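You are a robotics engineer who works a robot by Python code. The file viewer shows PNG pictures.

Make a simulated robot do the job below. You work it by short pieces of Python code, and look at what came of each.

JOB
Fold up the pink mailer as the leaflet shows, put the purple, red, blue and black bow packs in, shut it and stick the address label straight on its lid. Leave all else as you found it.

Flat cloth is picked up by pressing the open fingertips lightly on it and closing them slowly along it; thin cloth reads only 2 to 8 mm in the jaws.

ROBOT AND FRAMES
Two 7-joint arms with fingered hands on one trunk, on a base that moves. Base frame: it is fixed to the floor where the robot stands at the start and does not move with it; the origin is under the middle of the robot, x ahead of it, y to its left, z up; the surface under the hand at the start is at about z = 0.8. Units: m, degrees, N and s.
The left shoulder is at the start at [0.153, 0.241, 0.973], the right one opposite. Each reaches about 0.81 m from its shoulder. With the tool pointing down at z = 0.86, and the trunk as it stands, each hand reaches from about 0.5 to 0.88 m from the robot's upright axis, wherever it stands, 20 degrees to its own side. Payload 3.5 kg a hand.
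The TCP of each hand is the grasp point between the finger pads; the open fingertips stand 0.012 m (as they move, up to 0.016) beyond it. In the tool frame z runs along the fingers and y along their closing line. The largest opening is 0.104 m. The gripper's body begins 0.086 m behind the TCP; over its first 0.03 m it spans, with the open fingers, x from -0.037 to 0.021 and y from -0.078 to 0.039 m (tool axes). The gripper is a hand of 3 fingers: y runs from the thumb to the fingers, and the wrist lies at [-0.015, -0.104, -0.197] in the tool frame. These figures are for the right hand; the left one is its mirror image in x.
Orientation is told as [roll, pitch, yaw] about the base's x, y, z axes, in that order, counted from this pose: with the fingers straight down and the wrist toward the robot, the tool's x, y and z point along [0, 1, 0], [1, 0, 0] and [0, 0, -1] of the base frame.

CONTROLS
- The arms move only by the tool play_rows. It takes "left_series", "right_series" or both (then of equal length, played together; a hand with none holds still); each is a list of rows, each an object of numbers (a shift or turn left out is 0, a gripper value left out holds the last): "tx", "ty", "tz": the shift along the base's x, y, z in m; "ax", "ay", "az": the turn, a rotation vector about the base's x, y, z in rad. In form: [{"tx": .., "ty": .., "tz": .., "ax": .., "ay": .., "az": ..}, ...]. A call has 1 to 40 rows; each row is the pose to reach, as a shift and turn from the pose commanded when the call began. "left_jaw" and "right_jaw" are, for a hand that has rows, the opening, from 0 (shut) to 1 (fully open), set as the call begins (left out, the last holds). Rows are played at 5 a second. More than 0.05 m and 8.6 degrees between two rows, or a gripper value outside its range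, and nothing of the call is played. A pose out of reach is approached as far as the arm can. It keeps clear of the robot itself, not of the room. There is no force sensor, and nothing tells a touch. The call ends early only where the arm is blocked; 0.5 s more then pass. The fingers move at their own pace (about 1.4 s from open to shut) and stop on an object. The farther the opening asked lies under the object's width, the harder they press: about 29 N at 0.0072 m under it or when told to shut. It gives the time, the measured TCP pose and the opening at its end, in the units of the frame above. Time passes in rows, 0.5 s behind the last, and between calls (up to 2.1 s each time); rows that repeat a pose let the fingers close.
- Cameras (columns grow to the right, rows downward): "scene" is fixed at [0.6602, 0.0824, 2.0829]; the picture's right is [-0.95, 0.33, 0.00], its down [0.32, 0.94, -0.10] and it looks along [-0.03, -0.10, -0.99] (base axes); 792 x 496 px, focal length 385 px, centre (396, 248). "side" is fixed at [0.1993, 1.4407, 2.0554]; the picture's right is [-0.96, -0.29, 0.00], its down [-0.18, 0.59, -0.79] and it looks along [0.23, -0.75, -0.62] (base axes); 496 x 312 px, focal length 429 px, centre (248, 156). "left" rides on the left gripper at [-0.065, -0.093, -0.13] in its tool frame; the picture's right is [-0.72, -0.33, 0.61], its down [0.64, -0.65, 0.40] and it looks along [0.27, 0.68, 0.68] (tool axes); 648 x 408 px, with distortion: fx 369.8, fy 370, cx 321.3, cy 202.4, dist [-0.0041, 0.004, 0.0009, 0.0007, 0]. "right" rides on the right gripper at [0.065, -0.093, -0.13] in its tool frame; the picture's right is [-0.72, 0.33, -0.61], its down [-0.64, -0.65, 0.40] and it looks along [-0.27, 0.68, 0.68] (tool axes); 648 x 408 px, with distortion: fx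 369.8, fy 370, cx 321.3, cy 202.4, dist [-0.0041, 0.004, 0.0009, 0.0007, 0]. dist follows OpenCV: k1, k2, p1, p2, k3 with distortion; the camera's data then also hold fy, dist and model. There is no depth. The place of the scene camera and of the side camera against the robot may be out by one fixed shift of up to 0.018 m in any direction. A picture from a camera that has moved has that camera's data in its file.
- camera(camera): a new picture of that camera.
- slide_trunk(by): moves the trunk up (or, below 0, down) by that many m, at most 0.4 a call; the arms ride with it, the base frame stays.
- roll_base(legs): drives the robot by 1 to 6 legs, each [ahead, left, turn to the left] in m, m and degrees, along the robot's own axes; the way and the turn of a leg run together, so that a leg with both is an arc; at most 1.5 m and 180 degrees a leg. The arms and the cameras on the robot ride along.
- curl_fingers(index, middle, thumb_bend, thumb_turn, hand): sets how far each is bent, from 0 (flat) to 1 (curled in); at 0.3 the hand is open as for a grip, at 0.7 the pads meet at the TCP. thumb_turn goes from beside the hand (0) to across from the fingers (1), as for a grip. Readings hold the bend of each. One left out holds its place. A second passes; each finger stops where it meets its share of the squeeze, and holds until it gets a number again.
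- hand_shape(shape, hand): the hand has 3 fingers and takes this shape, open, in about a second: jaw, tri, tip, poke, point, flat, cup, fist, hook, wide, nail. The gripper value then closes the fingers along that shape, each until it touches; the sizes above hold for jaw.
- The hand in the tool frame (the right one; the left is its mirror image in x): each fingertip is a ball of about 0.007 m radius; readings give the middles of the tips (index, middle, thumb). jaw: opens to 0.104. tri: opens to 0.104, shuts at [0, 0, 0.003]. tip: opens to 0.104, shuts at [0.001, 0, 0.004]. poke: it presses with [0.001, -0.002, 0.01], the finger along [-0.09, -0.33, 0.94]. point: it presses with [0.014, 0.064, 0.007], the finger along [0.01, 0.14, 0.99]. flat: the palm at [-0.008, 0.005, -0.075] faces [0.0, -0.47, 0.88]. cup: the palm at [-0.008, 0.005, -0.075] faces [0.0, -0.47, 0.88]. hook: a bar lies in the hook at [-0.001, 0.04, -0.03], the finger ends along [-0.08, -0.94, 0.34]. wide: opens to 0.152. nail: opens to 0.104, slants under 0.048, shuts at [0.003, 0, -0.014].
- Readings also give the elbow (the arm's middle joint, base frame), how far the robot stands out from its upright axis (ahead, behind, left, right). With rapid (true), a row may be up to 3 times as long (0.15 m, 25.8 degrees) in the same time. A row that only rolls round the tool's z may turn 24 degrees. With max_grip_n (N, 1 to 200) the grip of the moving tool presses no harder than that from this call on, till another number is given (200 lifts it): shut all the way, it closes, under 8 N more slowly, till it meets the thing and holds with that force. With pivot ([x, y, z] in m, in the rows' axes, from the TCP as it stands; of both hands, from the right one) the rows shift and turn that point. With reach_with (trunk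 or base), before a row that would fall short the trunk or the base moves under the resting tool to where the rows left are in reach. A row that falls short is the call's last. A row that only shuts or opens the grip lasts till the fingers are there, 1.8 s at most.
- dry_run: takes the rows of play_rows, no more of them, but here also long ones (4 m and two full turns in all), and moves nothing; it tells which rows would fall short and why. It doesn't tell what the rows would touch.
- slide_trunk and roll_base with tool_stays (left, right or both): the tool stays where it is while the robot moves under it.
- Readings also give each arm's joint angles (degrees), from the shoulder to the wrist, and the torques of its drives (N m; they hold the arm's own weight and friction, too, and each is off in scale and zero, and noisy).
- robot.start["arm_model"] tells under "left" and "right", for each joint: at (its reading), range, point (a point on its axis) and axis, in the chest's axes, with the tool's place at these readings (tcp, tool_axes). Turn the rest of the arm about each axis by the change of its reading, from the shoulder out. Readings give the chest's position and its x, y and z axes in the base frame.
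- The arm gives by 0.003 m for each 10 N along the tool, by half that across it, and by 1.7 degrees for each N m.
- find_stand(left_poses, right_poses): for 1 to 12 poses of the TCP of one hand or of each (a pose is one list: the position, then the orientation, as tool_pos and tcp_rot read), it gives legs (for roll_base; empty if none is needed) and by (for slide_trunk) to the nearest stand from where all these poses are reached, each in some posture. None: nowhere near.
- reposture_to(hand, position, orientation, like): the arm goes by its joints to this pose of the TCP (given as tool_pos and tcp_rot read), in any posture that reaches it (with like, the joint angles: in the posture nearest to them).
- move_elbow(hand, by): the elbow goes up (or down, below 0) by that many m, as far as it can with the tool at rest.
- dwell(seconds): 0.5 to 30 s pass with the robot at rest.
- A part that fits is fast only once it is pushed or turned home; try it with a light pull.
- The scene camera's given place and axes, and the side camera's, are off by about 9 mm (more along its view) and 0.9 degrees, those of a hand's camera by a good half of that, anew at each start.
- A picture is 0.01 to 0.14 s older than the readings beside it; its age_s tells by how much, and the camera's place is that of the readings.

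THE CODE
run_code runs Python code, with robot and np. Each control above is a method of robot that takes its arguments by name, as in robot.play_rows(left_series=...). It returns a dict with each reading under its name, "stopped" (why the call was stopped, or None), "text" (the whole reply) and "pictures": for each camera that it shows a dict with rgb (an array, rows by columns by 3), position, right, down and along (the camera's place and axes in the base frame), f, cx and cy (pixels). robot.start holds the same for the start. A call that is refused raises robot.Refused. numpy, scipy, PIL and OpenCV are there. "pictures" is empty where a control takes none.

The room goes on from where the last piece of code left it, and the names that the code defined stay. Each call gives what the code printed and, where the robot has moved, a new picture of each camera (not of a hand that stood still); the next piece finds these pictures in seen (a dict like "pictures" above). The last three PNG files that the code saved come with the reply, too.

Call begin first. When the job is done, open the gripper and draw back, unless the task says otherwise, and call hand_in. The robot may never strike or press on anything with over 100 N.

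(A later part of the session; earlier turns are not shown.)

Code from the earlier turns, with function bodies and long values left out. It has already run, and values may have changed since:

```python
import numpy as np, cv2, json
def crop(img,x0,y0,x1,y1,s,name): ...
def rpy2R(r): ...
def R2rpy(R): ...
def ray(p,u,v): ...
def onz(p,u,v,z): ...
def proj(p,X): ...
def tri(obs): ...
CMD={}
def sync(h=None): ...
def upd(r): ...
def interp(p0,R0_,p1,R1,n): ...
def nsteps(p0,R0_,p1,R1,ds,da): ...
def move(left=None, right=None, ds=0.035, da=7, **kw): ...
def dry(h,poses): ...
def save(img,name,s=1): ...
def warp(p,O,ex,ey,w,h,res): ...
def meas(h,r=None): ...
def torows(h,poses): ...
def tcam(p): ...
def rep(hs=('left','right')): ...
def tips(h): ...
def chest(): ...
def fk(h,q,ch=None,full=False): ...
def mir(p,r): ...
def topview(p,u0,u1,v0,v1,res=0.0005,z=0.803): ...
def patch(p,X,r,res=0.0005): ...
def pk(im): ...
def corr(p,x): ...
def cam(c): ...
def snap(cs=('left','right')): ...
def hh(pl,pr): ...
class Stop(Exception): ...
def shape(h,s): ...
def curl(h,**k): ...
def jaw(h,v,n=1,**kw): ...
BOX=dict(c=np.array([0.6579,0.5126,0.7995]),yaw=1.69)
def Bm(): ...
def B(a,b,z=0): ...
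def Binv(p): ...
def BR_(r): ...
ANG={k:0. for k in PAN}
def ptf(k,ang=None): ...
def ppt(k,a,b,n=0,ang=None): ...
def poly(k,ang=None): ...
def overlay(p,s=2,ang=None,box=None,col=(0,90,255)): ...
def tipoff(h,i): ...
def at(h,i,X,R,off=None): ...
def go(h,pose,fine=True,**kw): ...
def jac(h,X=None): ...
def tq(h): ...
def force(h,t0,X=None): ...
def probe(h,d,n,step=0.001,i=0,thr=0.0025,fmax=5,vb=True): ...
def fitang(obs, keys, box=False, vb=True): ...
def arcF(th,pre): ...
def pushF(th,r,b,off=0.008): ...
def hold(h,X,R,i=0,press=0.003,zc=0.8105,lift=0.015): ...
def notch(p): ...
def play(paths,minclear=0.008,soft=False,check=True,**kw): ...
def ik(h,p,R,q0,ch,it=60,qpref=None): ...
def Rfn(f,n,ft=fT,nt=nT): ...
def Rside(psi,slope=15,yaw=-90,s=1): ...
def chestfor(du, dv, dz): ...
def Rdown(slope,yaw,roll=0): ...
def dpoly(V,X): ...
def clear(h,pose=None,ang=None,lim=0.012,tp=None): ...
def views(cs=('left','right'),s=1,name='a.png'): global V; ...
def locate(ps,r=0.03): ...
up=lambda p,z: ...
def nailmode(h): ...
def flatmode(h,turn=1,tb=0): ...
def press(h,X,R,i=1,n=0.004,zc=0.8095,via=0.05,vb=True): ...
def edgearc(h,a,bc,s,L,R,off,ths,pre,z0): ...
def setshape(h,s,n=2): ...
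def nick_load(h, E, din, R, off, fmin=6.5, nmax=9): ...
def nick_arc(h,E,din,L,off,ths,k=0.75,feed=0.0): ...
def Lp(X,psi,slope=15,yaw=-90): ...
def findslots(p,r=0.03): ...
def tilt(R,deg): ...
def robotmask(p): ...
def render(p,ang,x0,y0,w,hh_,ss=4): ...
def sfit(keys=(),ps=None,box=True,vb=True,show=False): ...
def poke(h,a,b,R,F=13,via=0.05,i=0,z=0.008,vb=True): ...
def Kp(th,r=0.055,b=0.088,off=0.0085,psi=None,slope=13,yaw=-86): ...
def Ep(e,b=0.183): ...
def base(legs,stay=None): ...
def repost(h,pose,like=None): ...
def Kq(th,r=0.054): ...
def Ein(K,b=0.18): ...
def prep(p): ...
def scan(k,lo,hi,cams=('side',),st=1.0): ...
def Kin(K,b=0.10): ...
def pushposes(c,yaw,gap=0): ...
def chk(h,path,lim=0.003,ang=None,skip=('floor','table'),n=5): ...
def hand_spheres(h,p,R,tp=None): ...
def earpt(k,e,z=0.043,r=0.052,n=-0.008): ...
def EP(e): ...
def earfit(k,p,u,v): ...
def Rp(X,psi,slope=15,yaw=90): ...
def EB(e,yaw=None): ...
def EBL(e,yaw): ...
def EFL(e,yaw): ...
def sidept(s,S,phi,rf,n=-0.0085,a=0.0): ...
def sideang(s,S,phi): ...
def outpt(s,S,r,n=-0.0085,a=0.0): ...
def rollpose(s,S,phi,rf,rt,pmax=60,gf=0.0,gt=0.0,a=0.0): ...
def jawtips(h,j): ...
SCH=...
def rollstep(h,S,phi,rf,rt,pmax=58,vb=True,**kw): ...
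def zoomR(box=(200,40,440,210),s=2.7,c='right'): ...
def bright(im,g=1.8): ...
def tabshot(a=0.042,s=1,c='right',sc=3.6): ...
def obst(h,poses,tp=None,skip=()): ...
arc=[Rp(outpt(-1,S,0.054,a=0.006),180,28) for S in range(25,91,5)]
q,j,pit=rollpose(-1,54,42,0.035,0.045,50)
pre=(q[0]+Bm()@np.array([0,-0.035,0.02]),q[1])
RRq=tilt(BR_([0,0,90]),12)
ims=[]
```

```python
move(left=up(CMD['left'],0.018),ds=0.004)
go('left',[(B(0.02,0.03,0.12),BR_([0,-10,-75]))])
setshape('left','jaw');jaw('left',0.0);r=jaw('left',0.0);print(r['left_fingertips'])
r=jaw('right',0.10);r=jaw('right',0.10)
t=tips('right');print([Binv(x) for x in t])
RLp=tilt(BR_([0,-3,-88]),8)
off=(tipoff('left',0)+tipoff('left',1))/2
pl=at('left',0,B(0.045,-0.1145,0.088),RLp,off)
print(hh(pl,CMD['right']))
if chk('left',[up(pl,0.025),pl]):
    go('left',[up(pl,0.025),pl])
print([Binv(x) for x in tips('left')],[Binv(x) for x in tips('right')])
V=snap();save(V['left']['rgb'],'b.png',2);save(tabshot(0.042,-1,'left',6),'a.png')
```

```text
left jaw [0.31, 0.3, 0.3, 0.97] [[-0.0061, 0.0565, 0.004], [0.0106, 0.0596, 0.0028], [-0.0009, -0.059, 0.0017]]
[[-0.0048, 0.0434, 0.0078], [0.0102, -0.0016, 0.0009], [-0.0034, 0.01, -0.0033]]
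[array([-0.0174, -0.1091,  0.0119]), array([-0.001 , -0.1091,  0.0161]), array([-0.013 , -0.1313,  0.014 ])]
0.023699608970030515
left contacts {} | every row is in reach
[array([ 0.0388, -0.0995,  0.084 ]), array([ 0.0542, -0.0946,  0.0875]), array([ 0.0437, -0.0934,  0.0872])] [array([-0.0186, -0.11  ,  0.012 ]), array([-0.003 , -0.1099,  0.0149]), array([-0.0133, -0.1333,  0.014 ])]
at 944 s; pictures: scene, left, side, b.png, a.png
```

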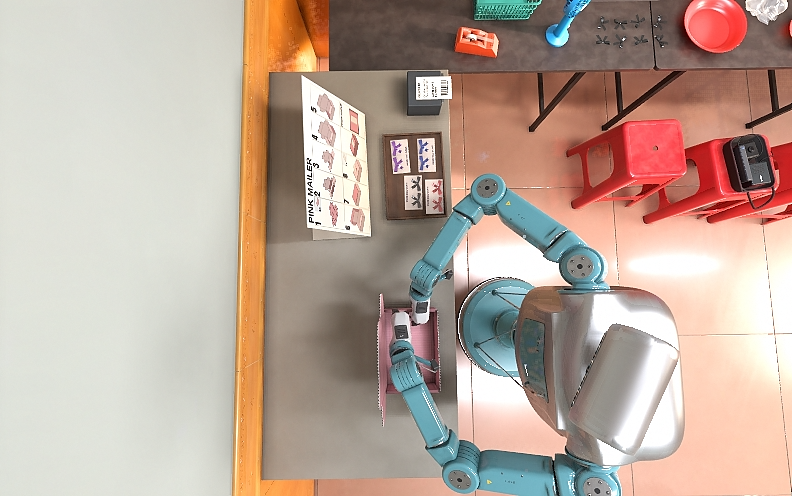

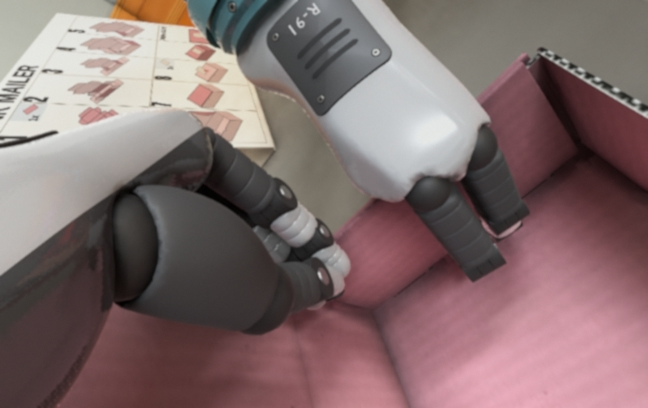

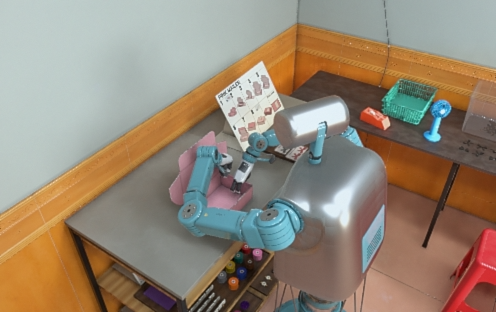

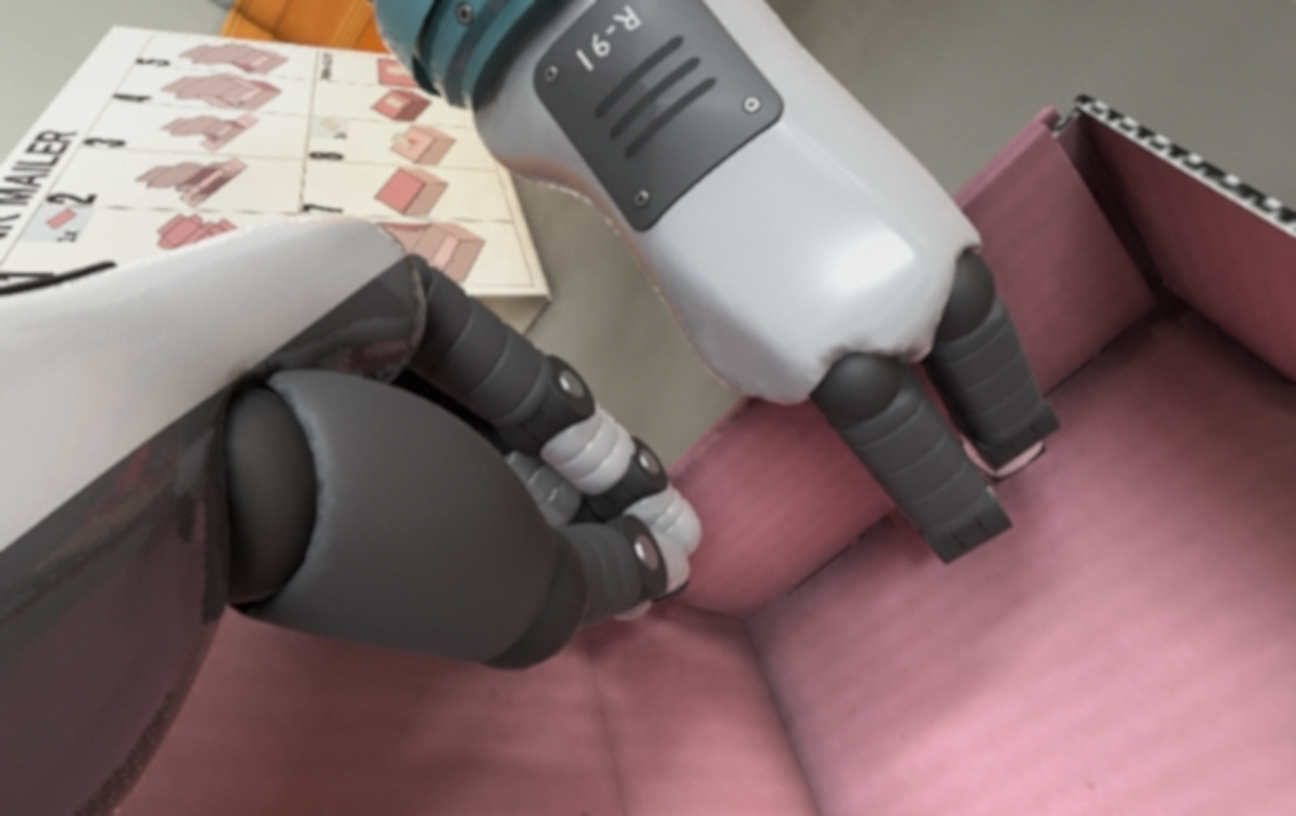

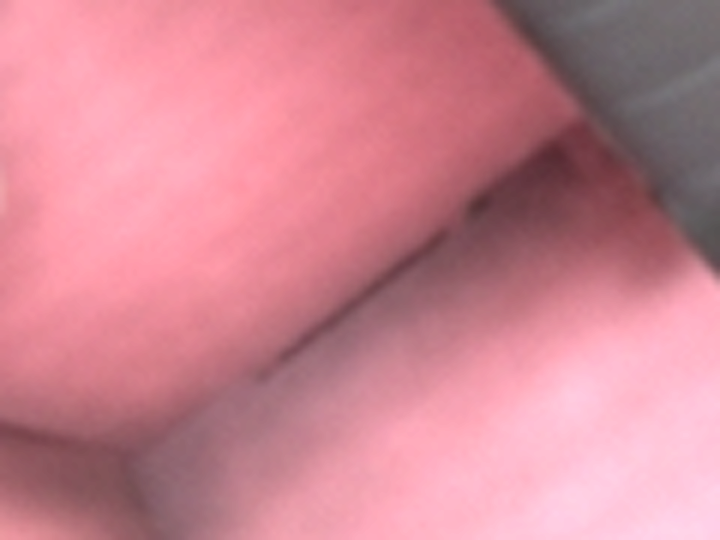

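```python
r=jaw('left',0.0);print(r['left_fingertips'])
pl=at('left',0,B(0.038,-0.1168,0.090),RLp)
print(hh(pl,CMD['right']))
go('left',[up(CMD['left'],0.008),pl])
print([Binv(x) for x in tips('left')])
q0L=tq('left');ims=[]
for k in range(9):
    move(left=up(CMD['left'],-0.004))
    t=tips('left');Fz=force('left',q0L,t.mean(0))
    print([Binv(x) for x in t],Fz.round(1))
    ims.append(tabshot(0.042,-1,'left'))
    if Fz[2]>35 or Binv(t[0])[2]<0.072: break
while len(ims)<9: ims.append(ims[-1]*0)
save(np.vstack([np.hstack(ims[:3]),np.hstack(ims[3:6]),np.hstack(ims[6:9])]),'b.png')
print([Binv(x) for x in tips('right')])
V=snap();save(np.hstack([V['left']['rgb'],V['right']['rgb']]),'a.png')
```

```text
[[-0.0058, 0.0054, 0.0042], [0.0102, 0.0012, 0.0027], [-0.0002, -0.0004, 0.0015]]
0.01917560456467813
[array([ 0.0378, -0.118 ,  0.0892]), array([ 0.0533, -0.1131,  0.0927]), array([ 0.0428, -0.1118,  0.0924])]
[array([ 0.0394, -0.1174,  0.0845]), array([ 0.0549, -0.1125,  0.088 ]), array([ 0.0444, -0.1113,  0.0877])] [0.2 0.4 0.7]
[array([ 0.039 , -0.1193,  0.0834]), array([ 0.0552, -0.1143,  0.0872]), array([ 0.0447, -0.1131,  0.0869])] [0.6 1.7 7. ]
[array([ 0.0392, -0.1199,  0.0841]), array([ 0.055 , -0.1134,  0.0879]), array([ 0.046 , -0.1147,  0.0885])] [ 0.   2.3 13.5]
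[array([ 0.038 , -0.1185,  0.0829]), array([ 0.0536, -0.1137,  0.0862]), array([ 0.0446, -0.115 ,  0.0868])] [-0.3  3.4 20.3]
LARGE ERR left 0.01397514910876044
[array([ 0.0403, -0.1192,  0.0834]), array([ 0.0559, -0.1143,  0.0867]), array([ 0.0468, -0.1156,  0.0873])] [-1.4  4.9 28.2]
LARGE ERR left 0.017571355479233636
[array([ 0.0403, -0.1195,  0.0831]), array([ 0.0558, -0.1146,  0.0864]), array([ 0.0468, -0.1159,  0.087 ])] [-2.6  6.3 36.2]
[array([-0.0205, -0.1104,  0.0126]), array([-0.0028, -0.1105,  0.016 ]), array([-0.0136, -0.1357,  0.0153])]
at 948 s; pictures: scene, left, side, b.png, a.png
```

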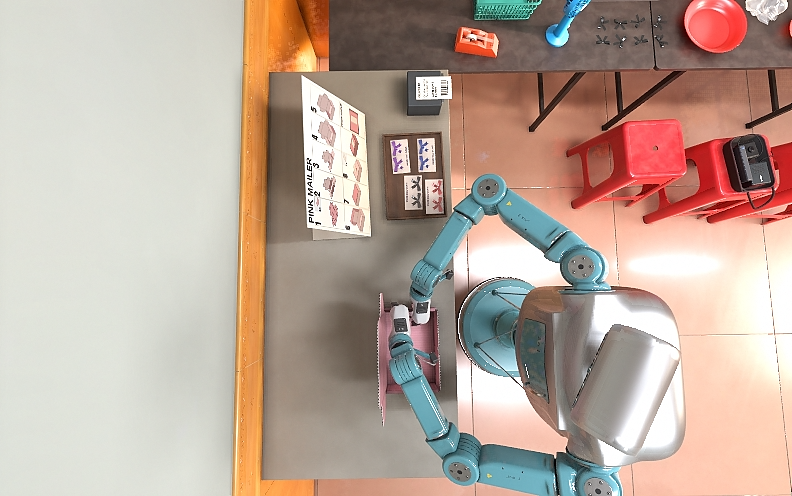

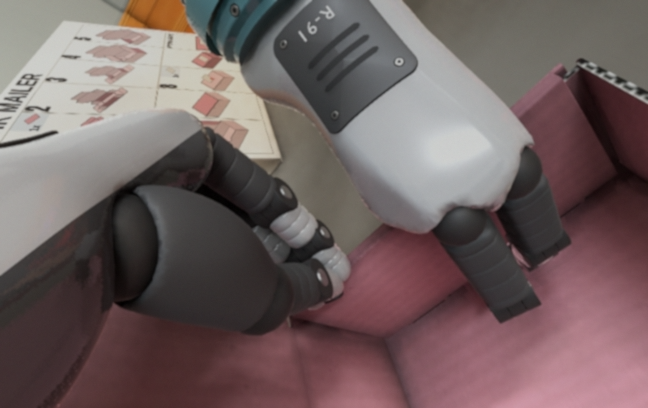

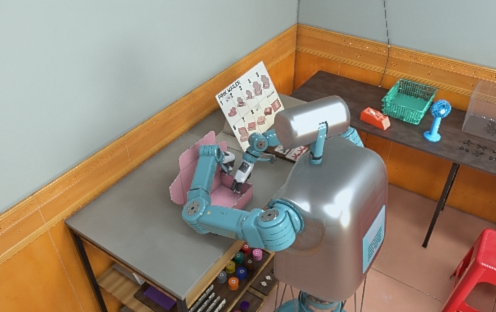

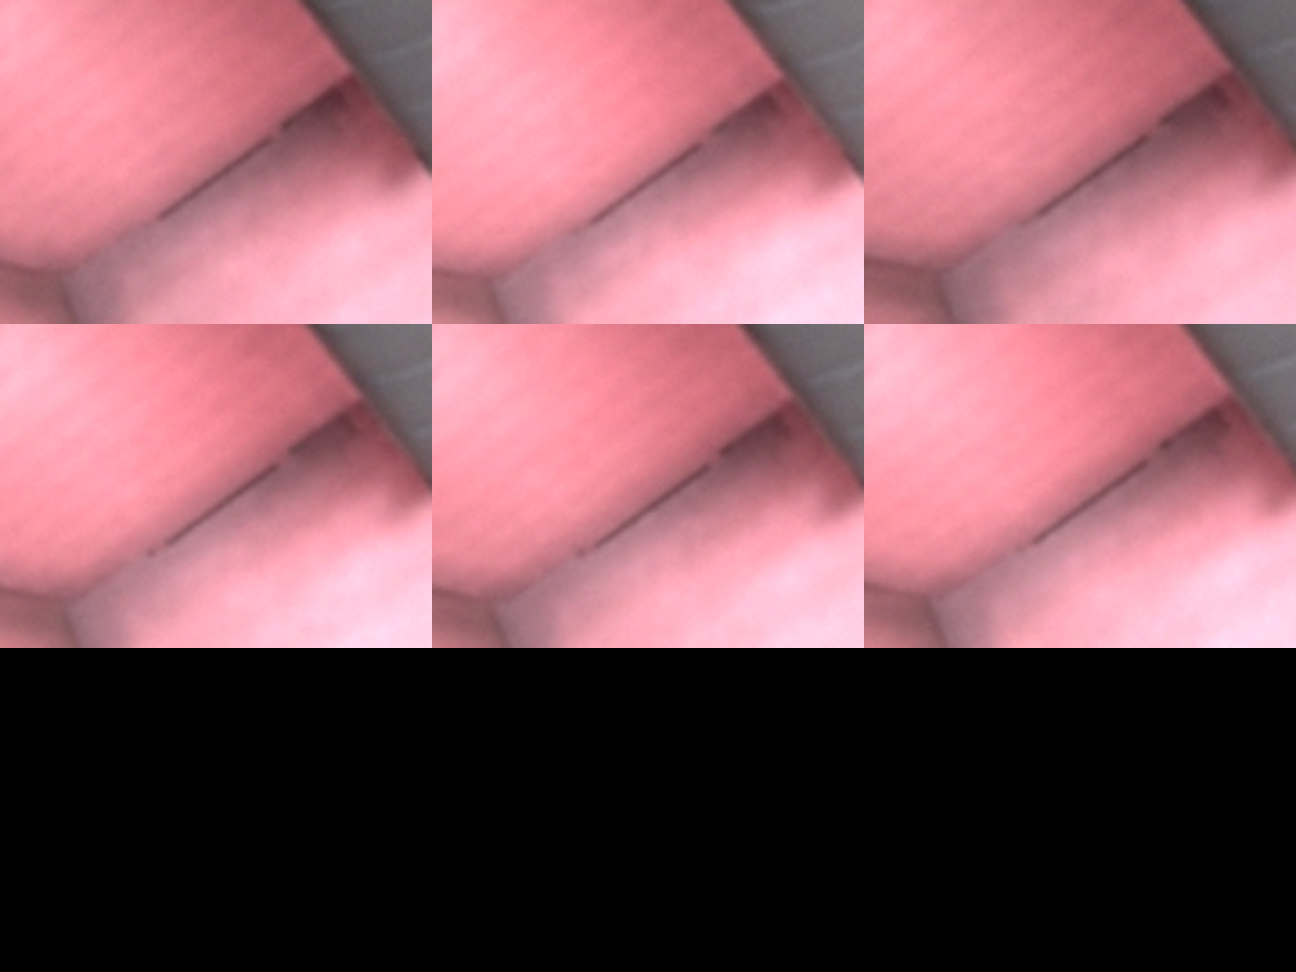

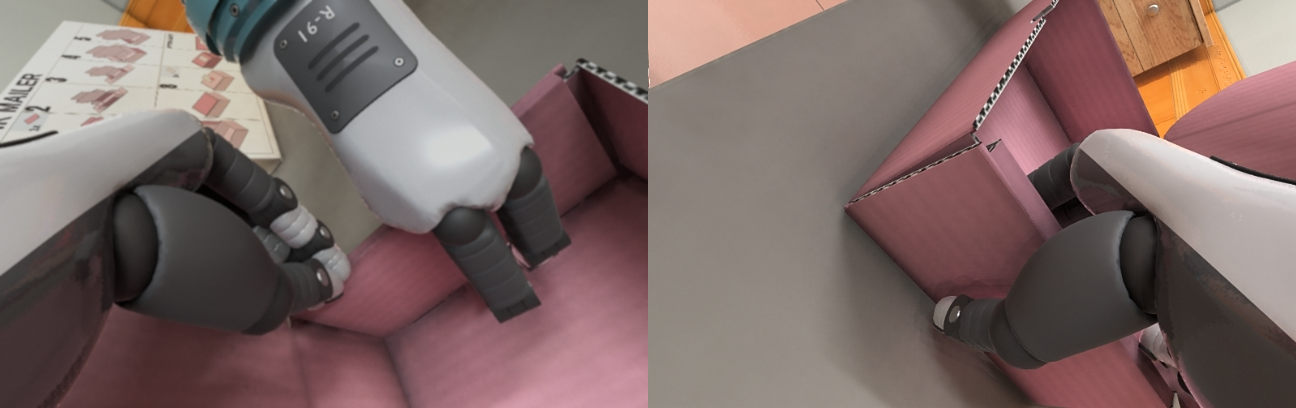

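```python
ims=[]
for j in [0.07,0.04,0.0]:
    r=jaw('right',j)
    t=tips('right');gap=(Binv(t[:2].mean(0))-Binv(t[2]))[1]
    print(j,[Binv(x) for x in t],'gap %.4f'%gap,[Binv(x) for x in tips('left')[:1]])
    ims.append(tabshot(0.042,-1,'left'))
save(np.hstack(ims),'b.png')
V=snap();save(np.hstack([V['left']['rgb'],V['right']['rgb']]),'a.png')
```

```text
0.07 [array([-0.0194, -0.1123,  0.0136]), array([-0.003 , -0.1113,  0.0175]), array([-0.014 , -0.134 ,  0.0152])] gap 0.0222 [array([ 0.0407, -0.1183,  0.0839])]
0.04 [array([-0.0195, -0.1125,  0.0136]), array([-0.003 , -0.1131,  0.0176]), array([-0.0145, -0.1327,  0.0146])] gap 0.0199 [array([ 0.0407, -0.1183,  0.0838])]
0.0 [array([-0.0187, -0.1131,  0.0136]), array([-0.0015, -0.1153,  0.0182]), array([-0.0147, -0.1313,  0.0148])] gap 0.0171 [array([ 0.0379, -0.118 ,  0.0655])]
at 951 s; pictures: scene, right, left, side, b.png, a.png
```

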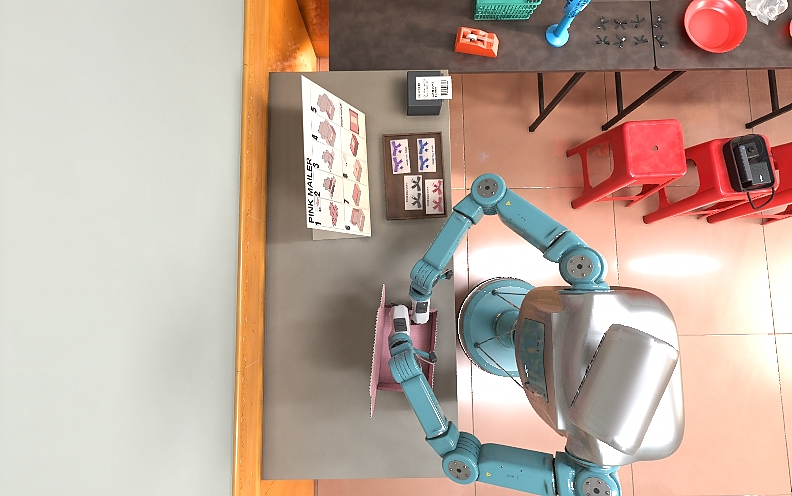

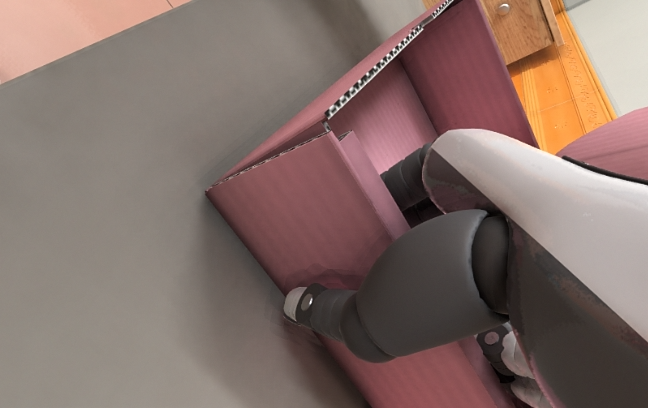

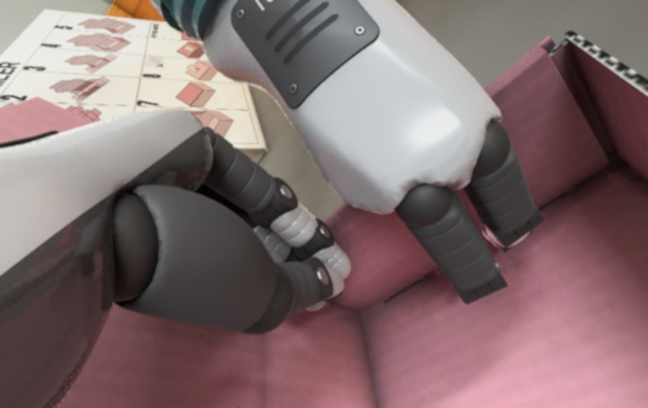

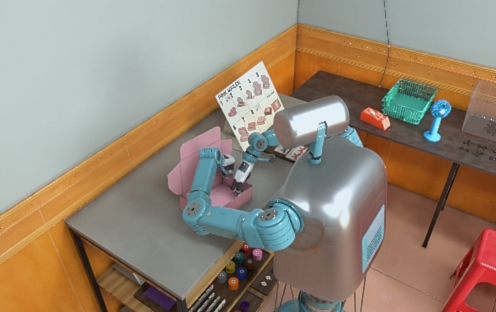

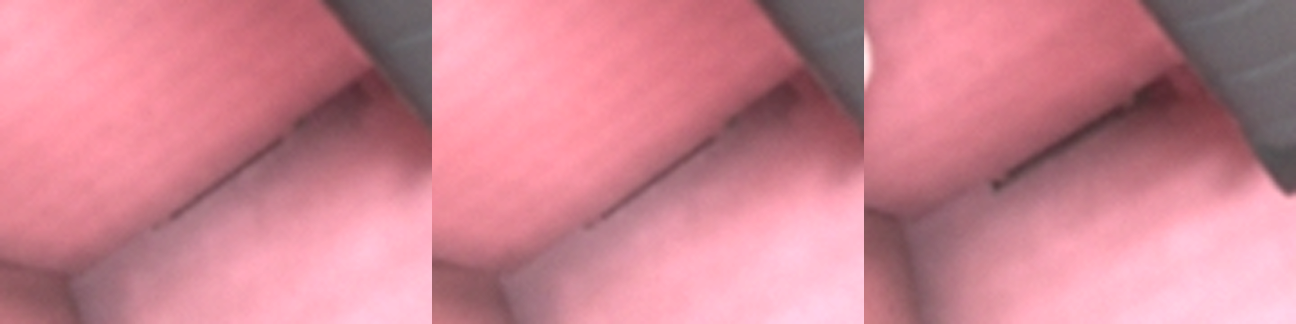

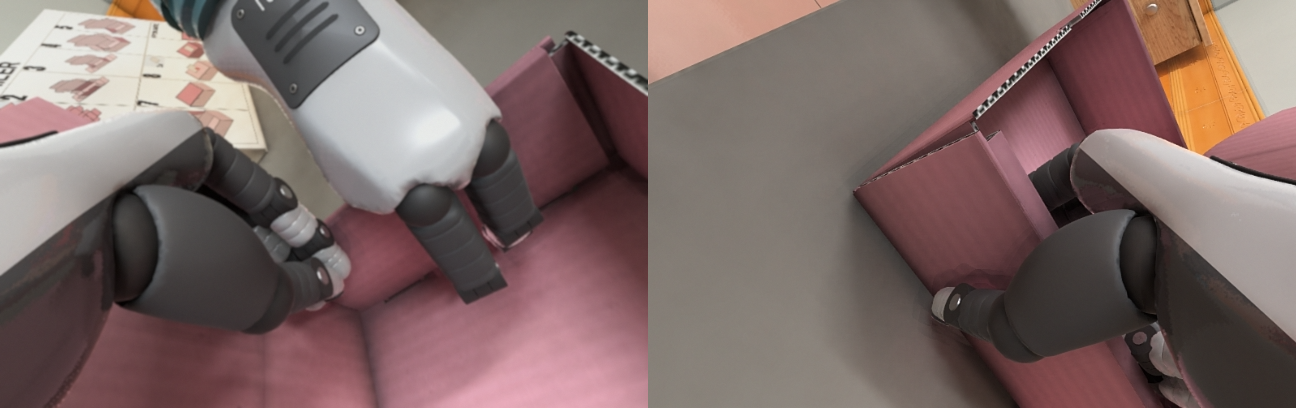

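```python
sync('left')
move(left=[(CMD['left'][0]+Bm()@np.array([0,0.004,0.005]),None),(CMD['left'][0]+Bm()@np.array([0,0.004,0.032]),None)],ds=0.005)
ims=[]
for j in (0.08,0.08):
    r=jaw('right',j)
    t=tips('right');gap=(Binv(t[:2].mean(0))-Binv(t[2]))[1]
    print(j,[Binv(x) for x in t],'gap %.4f'%gap)
ANG.update(sideang(-1,90,179))
b0=dict(BOX);sfit()
views();save(tabshot(0.042,-1,'left',6),'b.png')
print([Binv(x) for x in tips('right')],[Binv(x) for x in tips('left')])
```

```text
0.08 [array([-0.0213, -0.1092,  0.0124]), array([-0.0037, -0.1106,  0.0163]), array([-0.0161, -0.1327,  0.0122])] gap 0.0228
0.08 [array([-0.0207, -0.1098,  0.0127]), array([-0.0035, -0.1105,  0.0167]), array([-0.0156, -0.1298,  0.0145])] gap 0.0196
fit [0.5648 0.4774 0.8015] -4.02 {}
[array([-0.0198, -0.1088,  0.0127]), array([-0.0026, -0.1074,  0.0167]), array([-0.0123, -0.1279,  0.0145])] [array([ 0.0392, -0.1042,  0.0957]), array([ 0.0535, -0.0977,  0.0996]), array([ 0.0451, -0.0991,  0.1   ])]
at 955 s; pictures: scene, right, left, side, a.png, b.png
```

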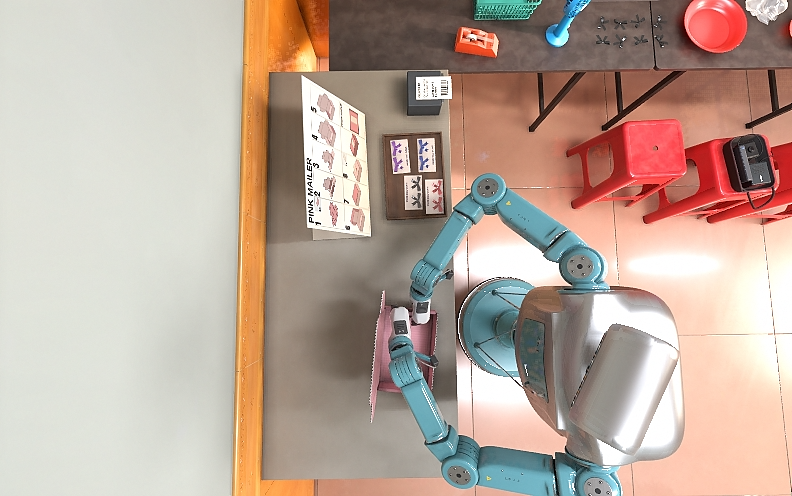

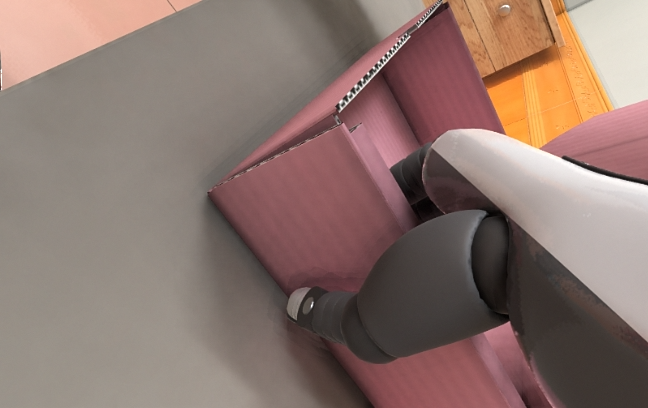

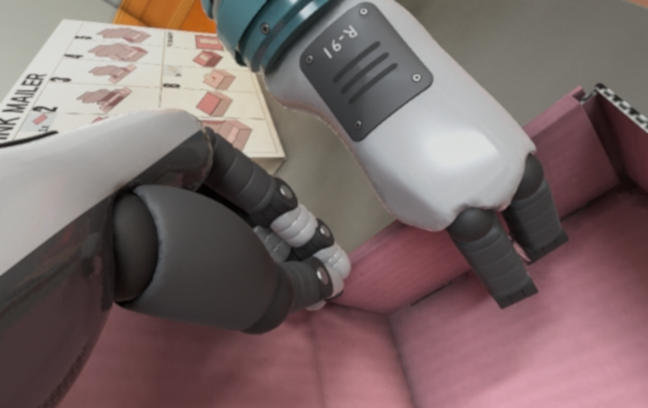

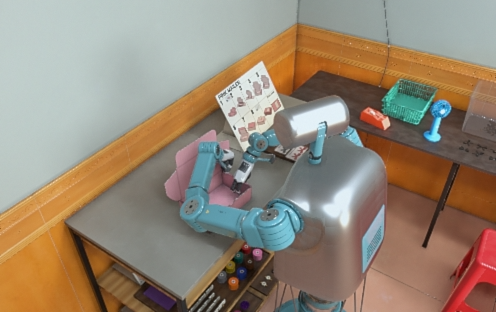

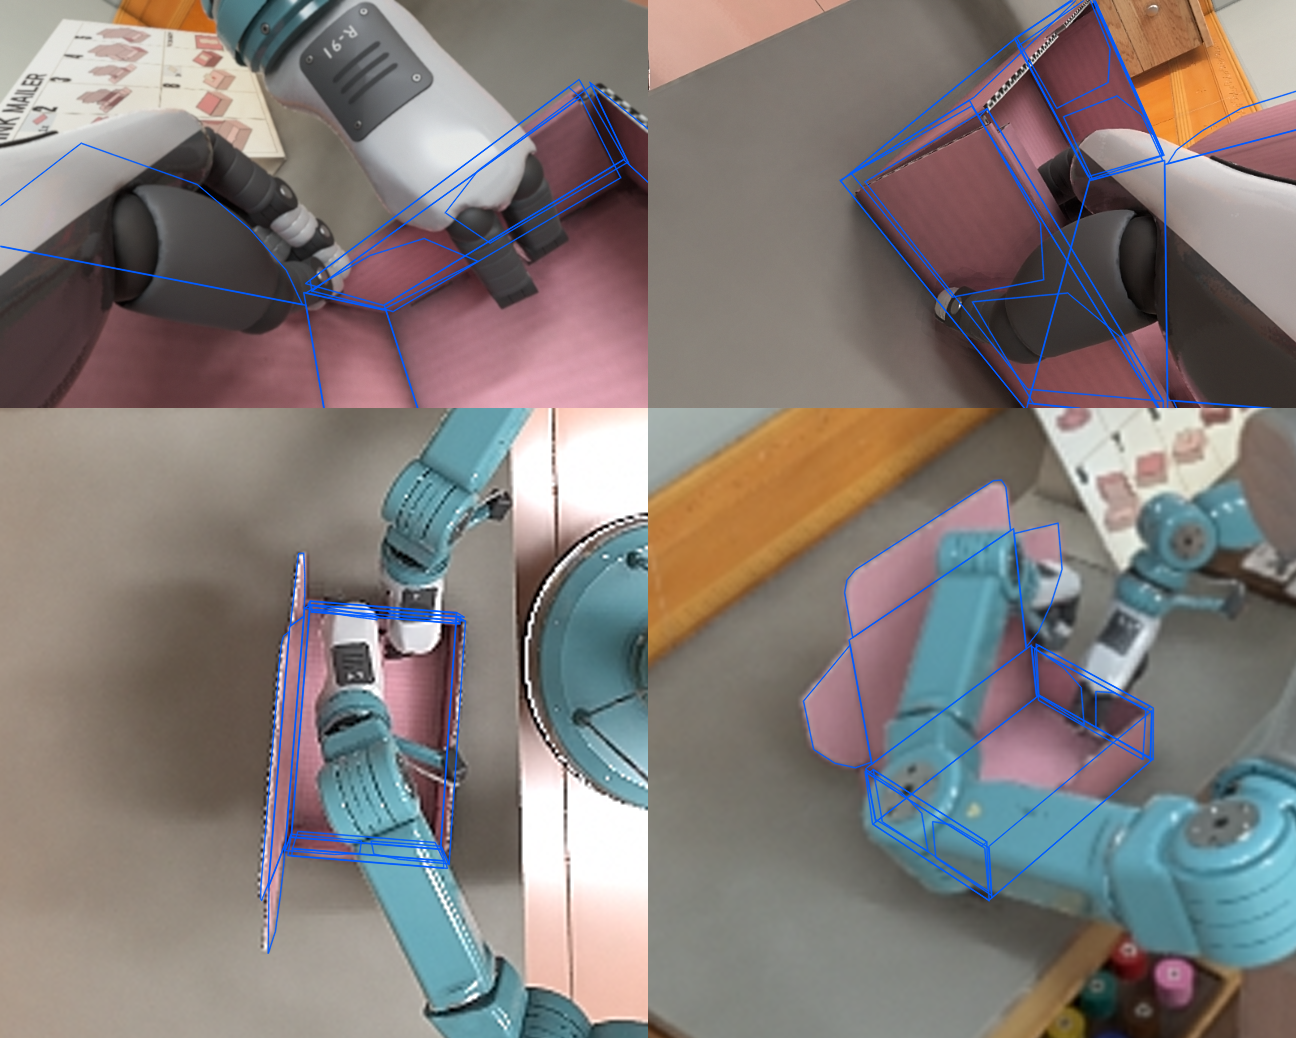

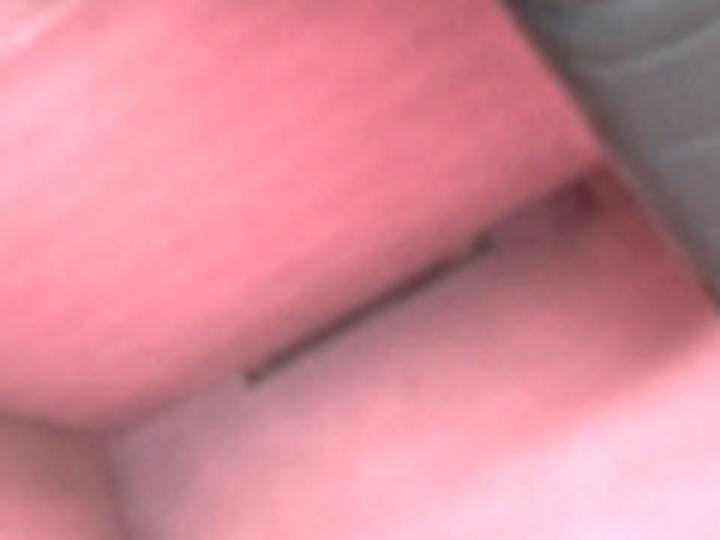

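```python
BOX['c'][1]+=0.0025
p=V['left'];im=p['rgb'].astype(float)
g=cv2.GaussianBlur((im[...,0]-im[...,1])/(im[...,0]+25),(0,0),0.7)
for u in (358,366,374,382,390,535,545,555,565):
    v0=int(np.interp(u,[352,395,530,575],[250,222,127,90]))
    col=g[v0-12:v0+13,u];mid=(col[:4].mean()+col[-4:].mean())/2;i=np.argmax(col>mid);v=v0-12+i-1+(mid-col[i-1])/(col[i]-col[i-1])
    print(u,round(v,1),Binv(onz(p,u,v,0.8015+0.0755)))
save(cv2.resize(p['rgb'][190:340,290:440],None,fx=6,fy=6,interpolation=cv2.INTER_CUBIC),'b.png')
print([proj(p,x)[0].round() for x in tips('left')])
```

```text
358 246.1 [ 0.0354 -0.1233  0.0755]
366 240.4 [ 0.0298 -0.1232  0.0755]
374 234.4 [ 0.0242 -0.1232  0.0755]
382 229.1 [ 0.019  -0.123   0.0755]
390 223.9 [ 0.0139 -0.1226  0.0755]
535 117.1 [-0.0608 -0.1225  0.0755]
545 109.4 [-0.065  -0.1226  0.0755]
555 102.1 [-0.069  -0.1226  0.0755]
565 94.5 [-0.0729 -0.1227  0.0755]
[array([331., 269.]), array([307., 294.]), array([318., 283.])]
at 955 s; pictures: b.png
```

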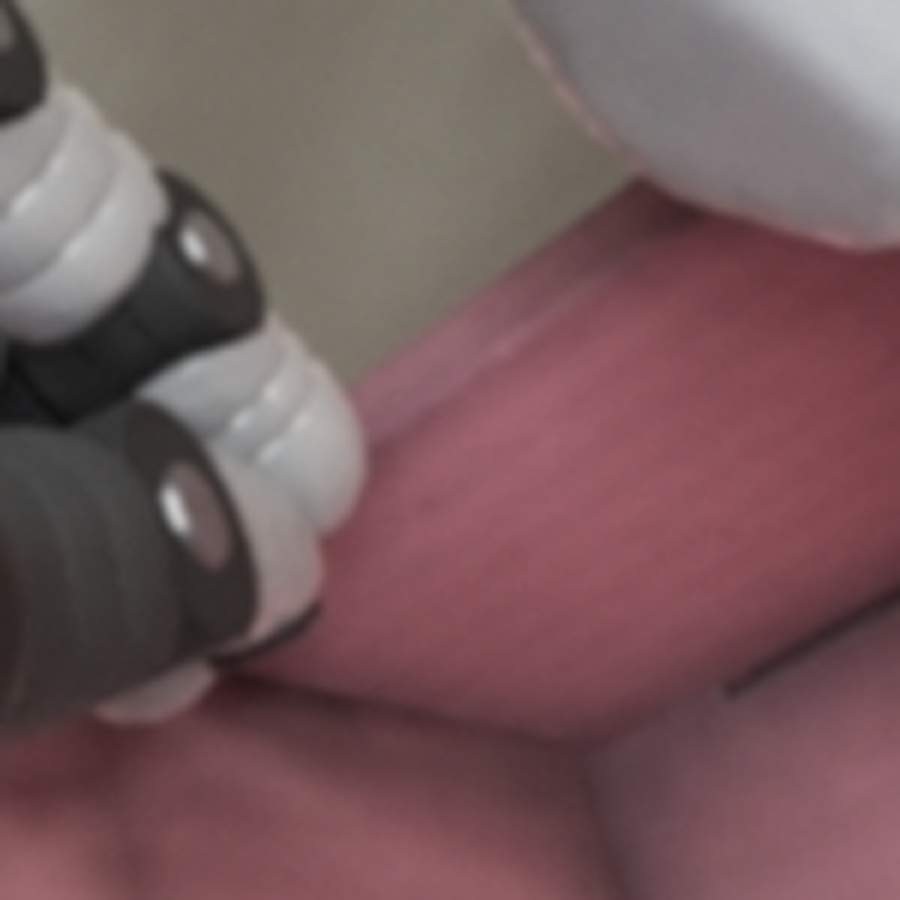

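```python
RLp=tilt(BR_([0,-3,-88]),8)
pl=at('left',0,B(0.038,-0.1172,0.089),RLp)
print(hh(pl,CMD['right']),chk('left',[up(pl,0.006),pl]))
go('left',[up(pl,0.006),pl])
print([Binv(x) for x in tips('left')])
q0L=tq('left');ims=[]
for k in range(9):
    move(left=up(CMD['left'],-0.004))
    t=tips('left');Fz=force('left',q0L,t.mean(0))
    print([Binv(x) for x in t],Fz.round(1))
    ims.append(tabshot(0.042,-1,'left'))
    if Fz[2]>33 or Binv(t[0])[2]<0.072: break
while len(ims)<9: ims.append(ims[-1]*0)
save(np.vstack([np.hstack(ims[:3]),np.hstack(ims[3:6]),np.hstack(ims[6:9])]),'b.png')
print([Binv(x) for x in tips('right')])
```

```text
left contacts {} | every row is in reach
0.012562819093217985 True
[array([ 0.0367, -0.1179,  0.0889]), array([ 0.0517, -0.1131,  0.0926]), array([ 0.0433, -0.1134,  0.0931])]
[array([ 0.0372, -0.1172,  0.0851]), array([ 0.0521, -0.1124,  0.089 ]), array([ 0.0437, -0.1127,  0.0894])] [-0.6  1.5  1.4]
[array([ 0.038 , -0.1183,  0.0832]), array([ 0.053 , -0.1136,  0.087 ]), array([ 0.0445, -0.1139,  0.0874])] [-0.4  2.3  5. ]
[array([ 0.0373, -0.1175,  0.0828]), array([ 0.0527, -0.1125,  0.0857]), array([ 0.0443, -0.1128,  0.0861])] [-0.9  3.  10.6]
[array([ 0.0363, -0.1176,  0.0739]), array([ 0.0509, -0.1127,  0.0776]), array([ 0.0424, -0.113 ,  0.078 ])] [0.7 2.8 2.6]
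[array([ 0.0374, -0.1173,  0.0707]), array([ 0.0519, -0.1123,  0.0743]), array([ 0.0435, -0.1127,  0.0748])] [0.  3.1 4.3]
[array([-0.0175, -0.1091,  0.0124]), array([-0.0006, -0.1087,  0.0154]), array([-0.0107, -0.1335,  0.0142])]
at 960 s; pictures: scene, left, side, b.png
```

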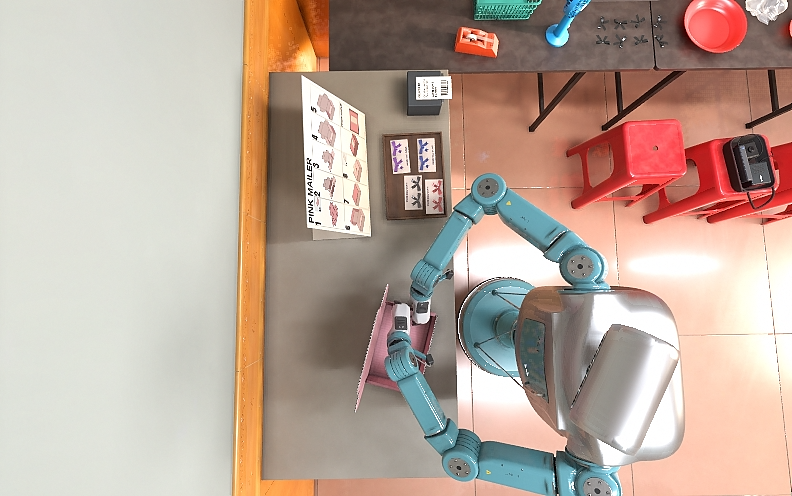

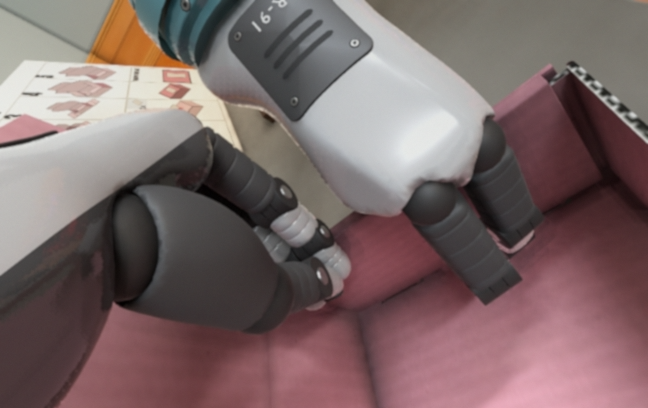

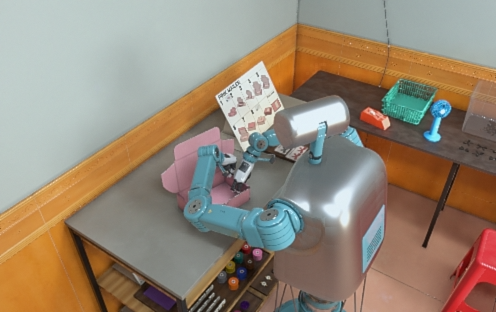

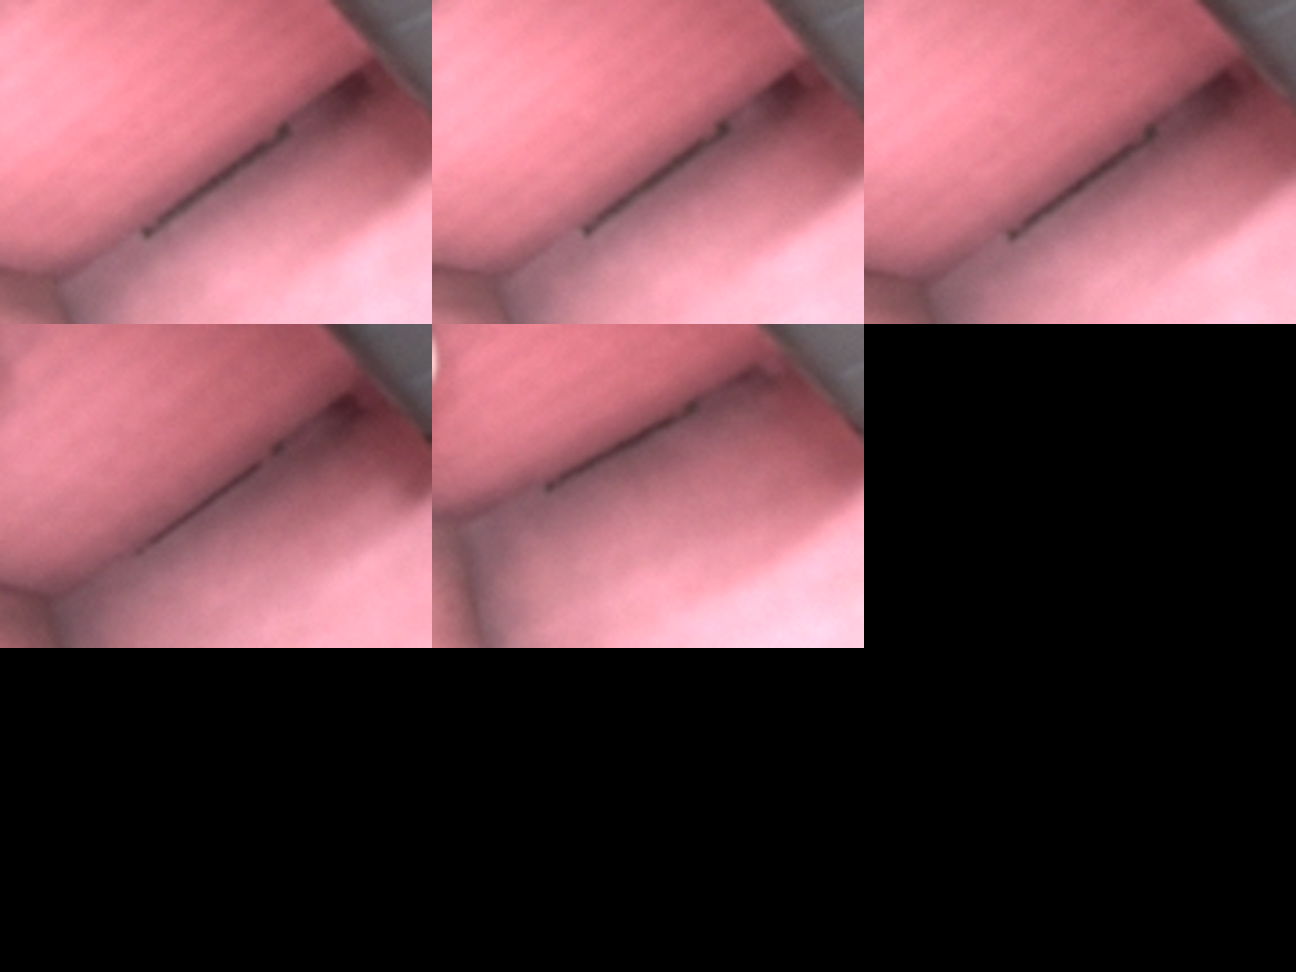

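```python
sync('left')
move(left=[(CMD['left'][0]+Bm()@np.array([-0.003,0.005,0.005]),None),(CMD['left'][0]+Bm()@np.array([-0.005,0.01,0.045]),None)],ds=0.005)
go('left',(B(0.0,0.0,0.14),BR_([0,-8,-80])))
for j in (0.0,0.0):
    r=jaw('right',j)
t=tips('right');print([Binv(x) for x in t])
setshape('left','jaw')
for _ in range(3): r=curl('left',index=1.0,middle=1.0,thumb_bend=0.3)
print(r['left_fingertips'],r['left_bend'])
sfit()
views()
save(cv2.resize(V['left']['rgb'][100:330,150:400],None,fx=4,fy=4,interpolation=cv2.INTER_CUBIC),'b.png')
```

```text
[array([-0.0183, -0.1134,  0.0128]), array([-0.0003, -0.1109,  0.0156]), array([-0.0101, -0.1305,  0.0144])]
left jaw [0.33, 0.3, 0.35, 0.97] [[-0.0062, 0.0539, 0.0039], [0.0104, 0.0587, 0.0035], [0.0004, -0.059, 0.0014]]
[[-0.0038, -0.0179, -0.0337], [0.0097, -0.0068, -0.0569], [0.0002, -0.059, 0.0015]] [0.88, 1.0, 0.35, 1.0]
fit [0.5639 0.4729 0.8015] -2.78 {}
at 971 s; pictures: scene, left, side, a.png, b.png
```

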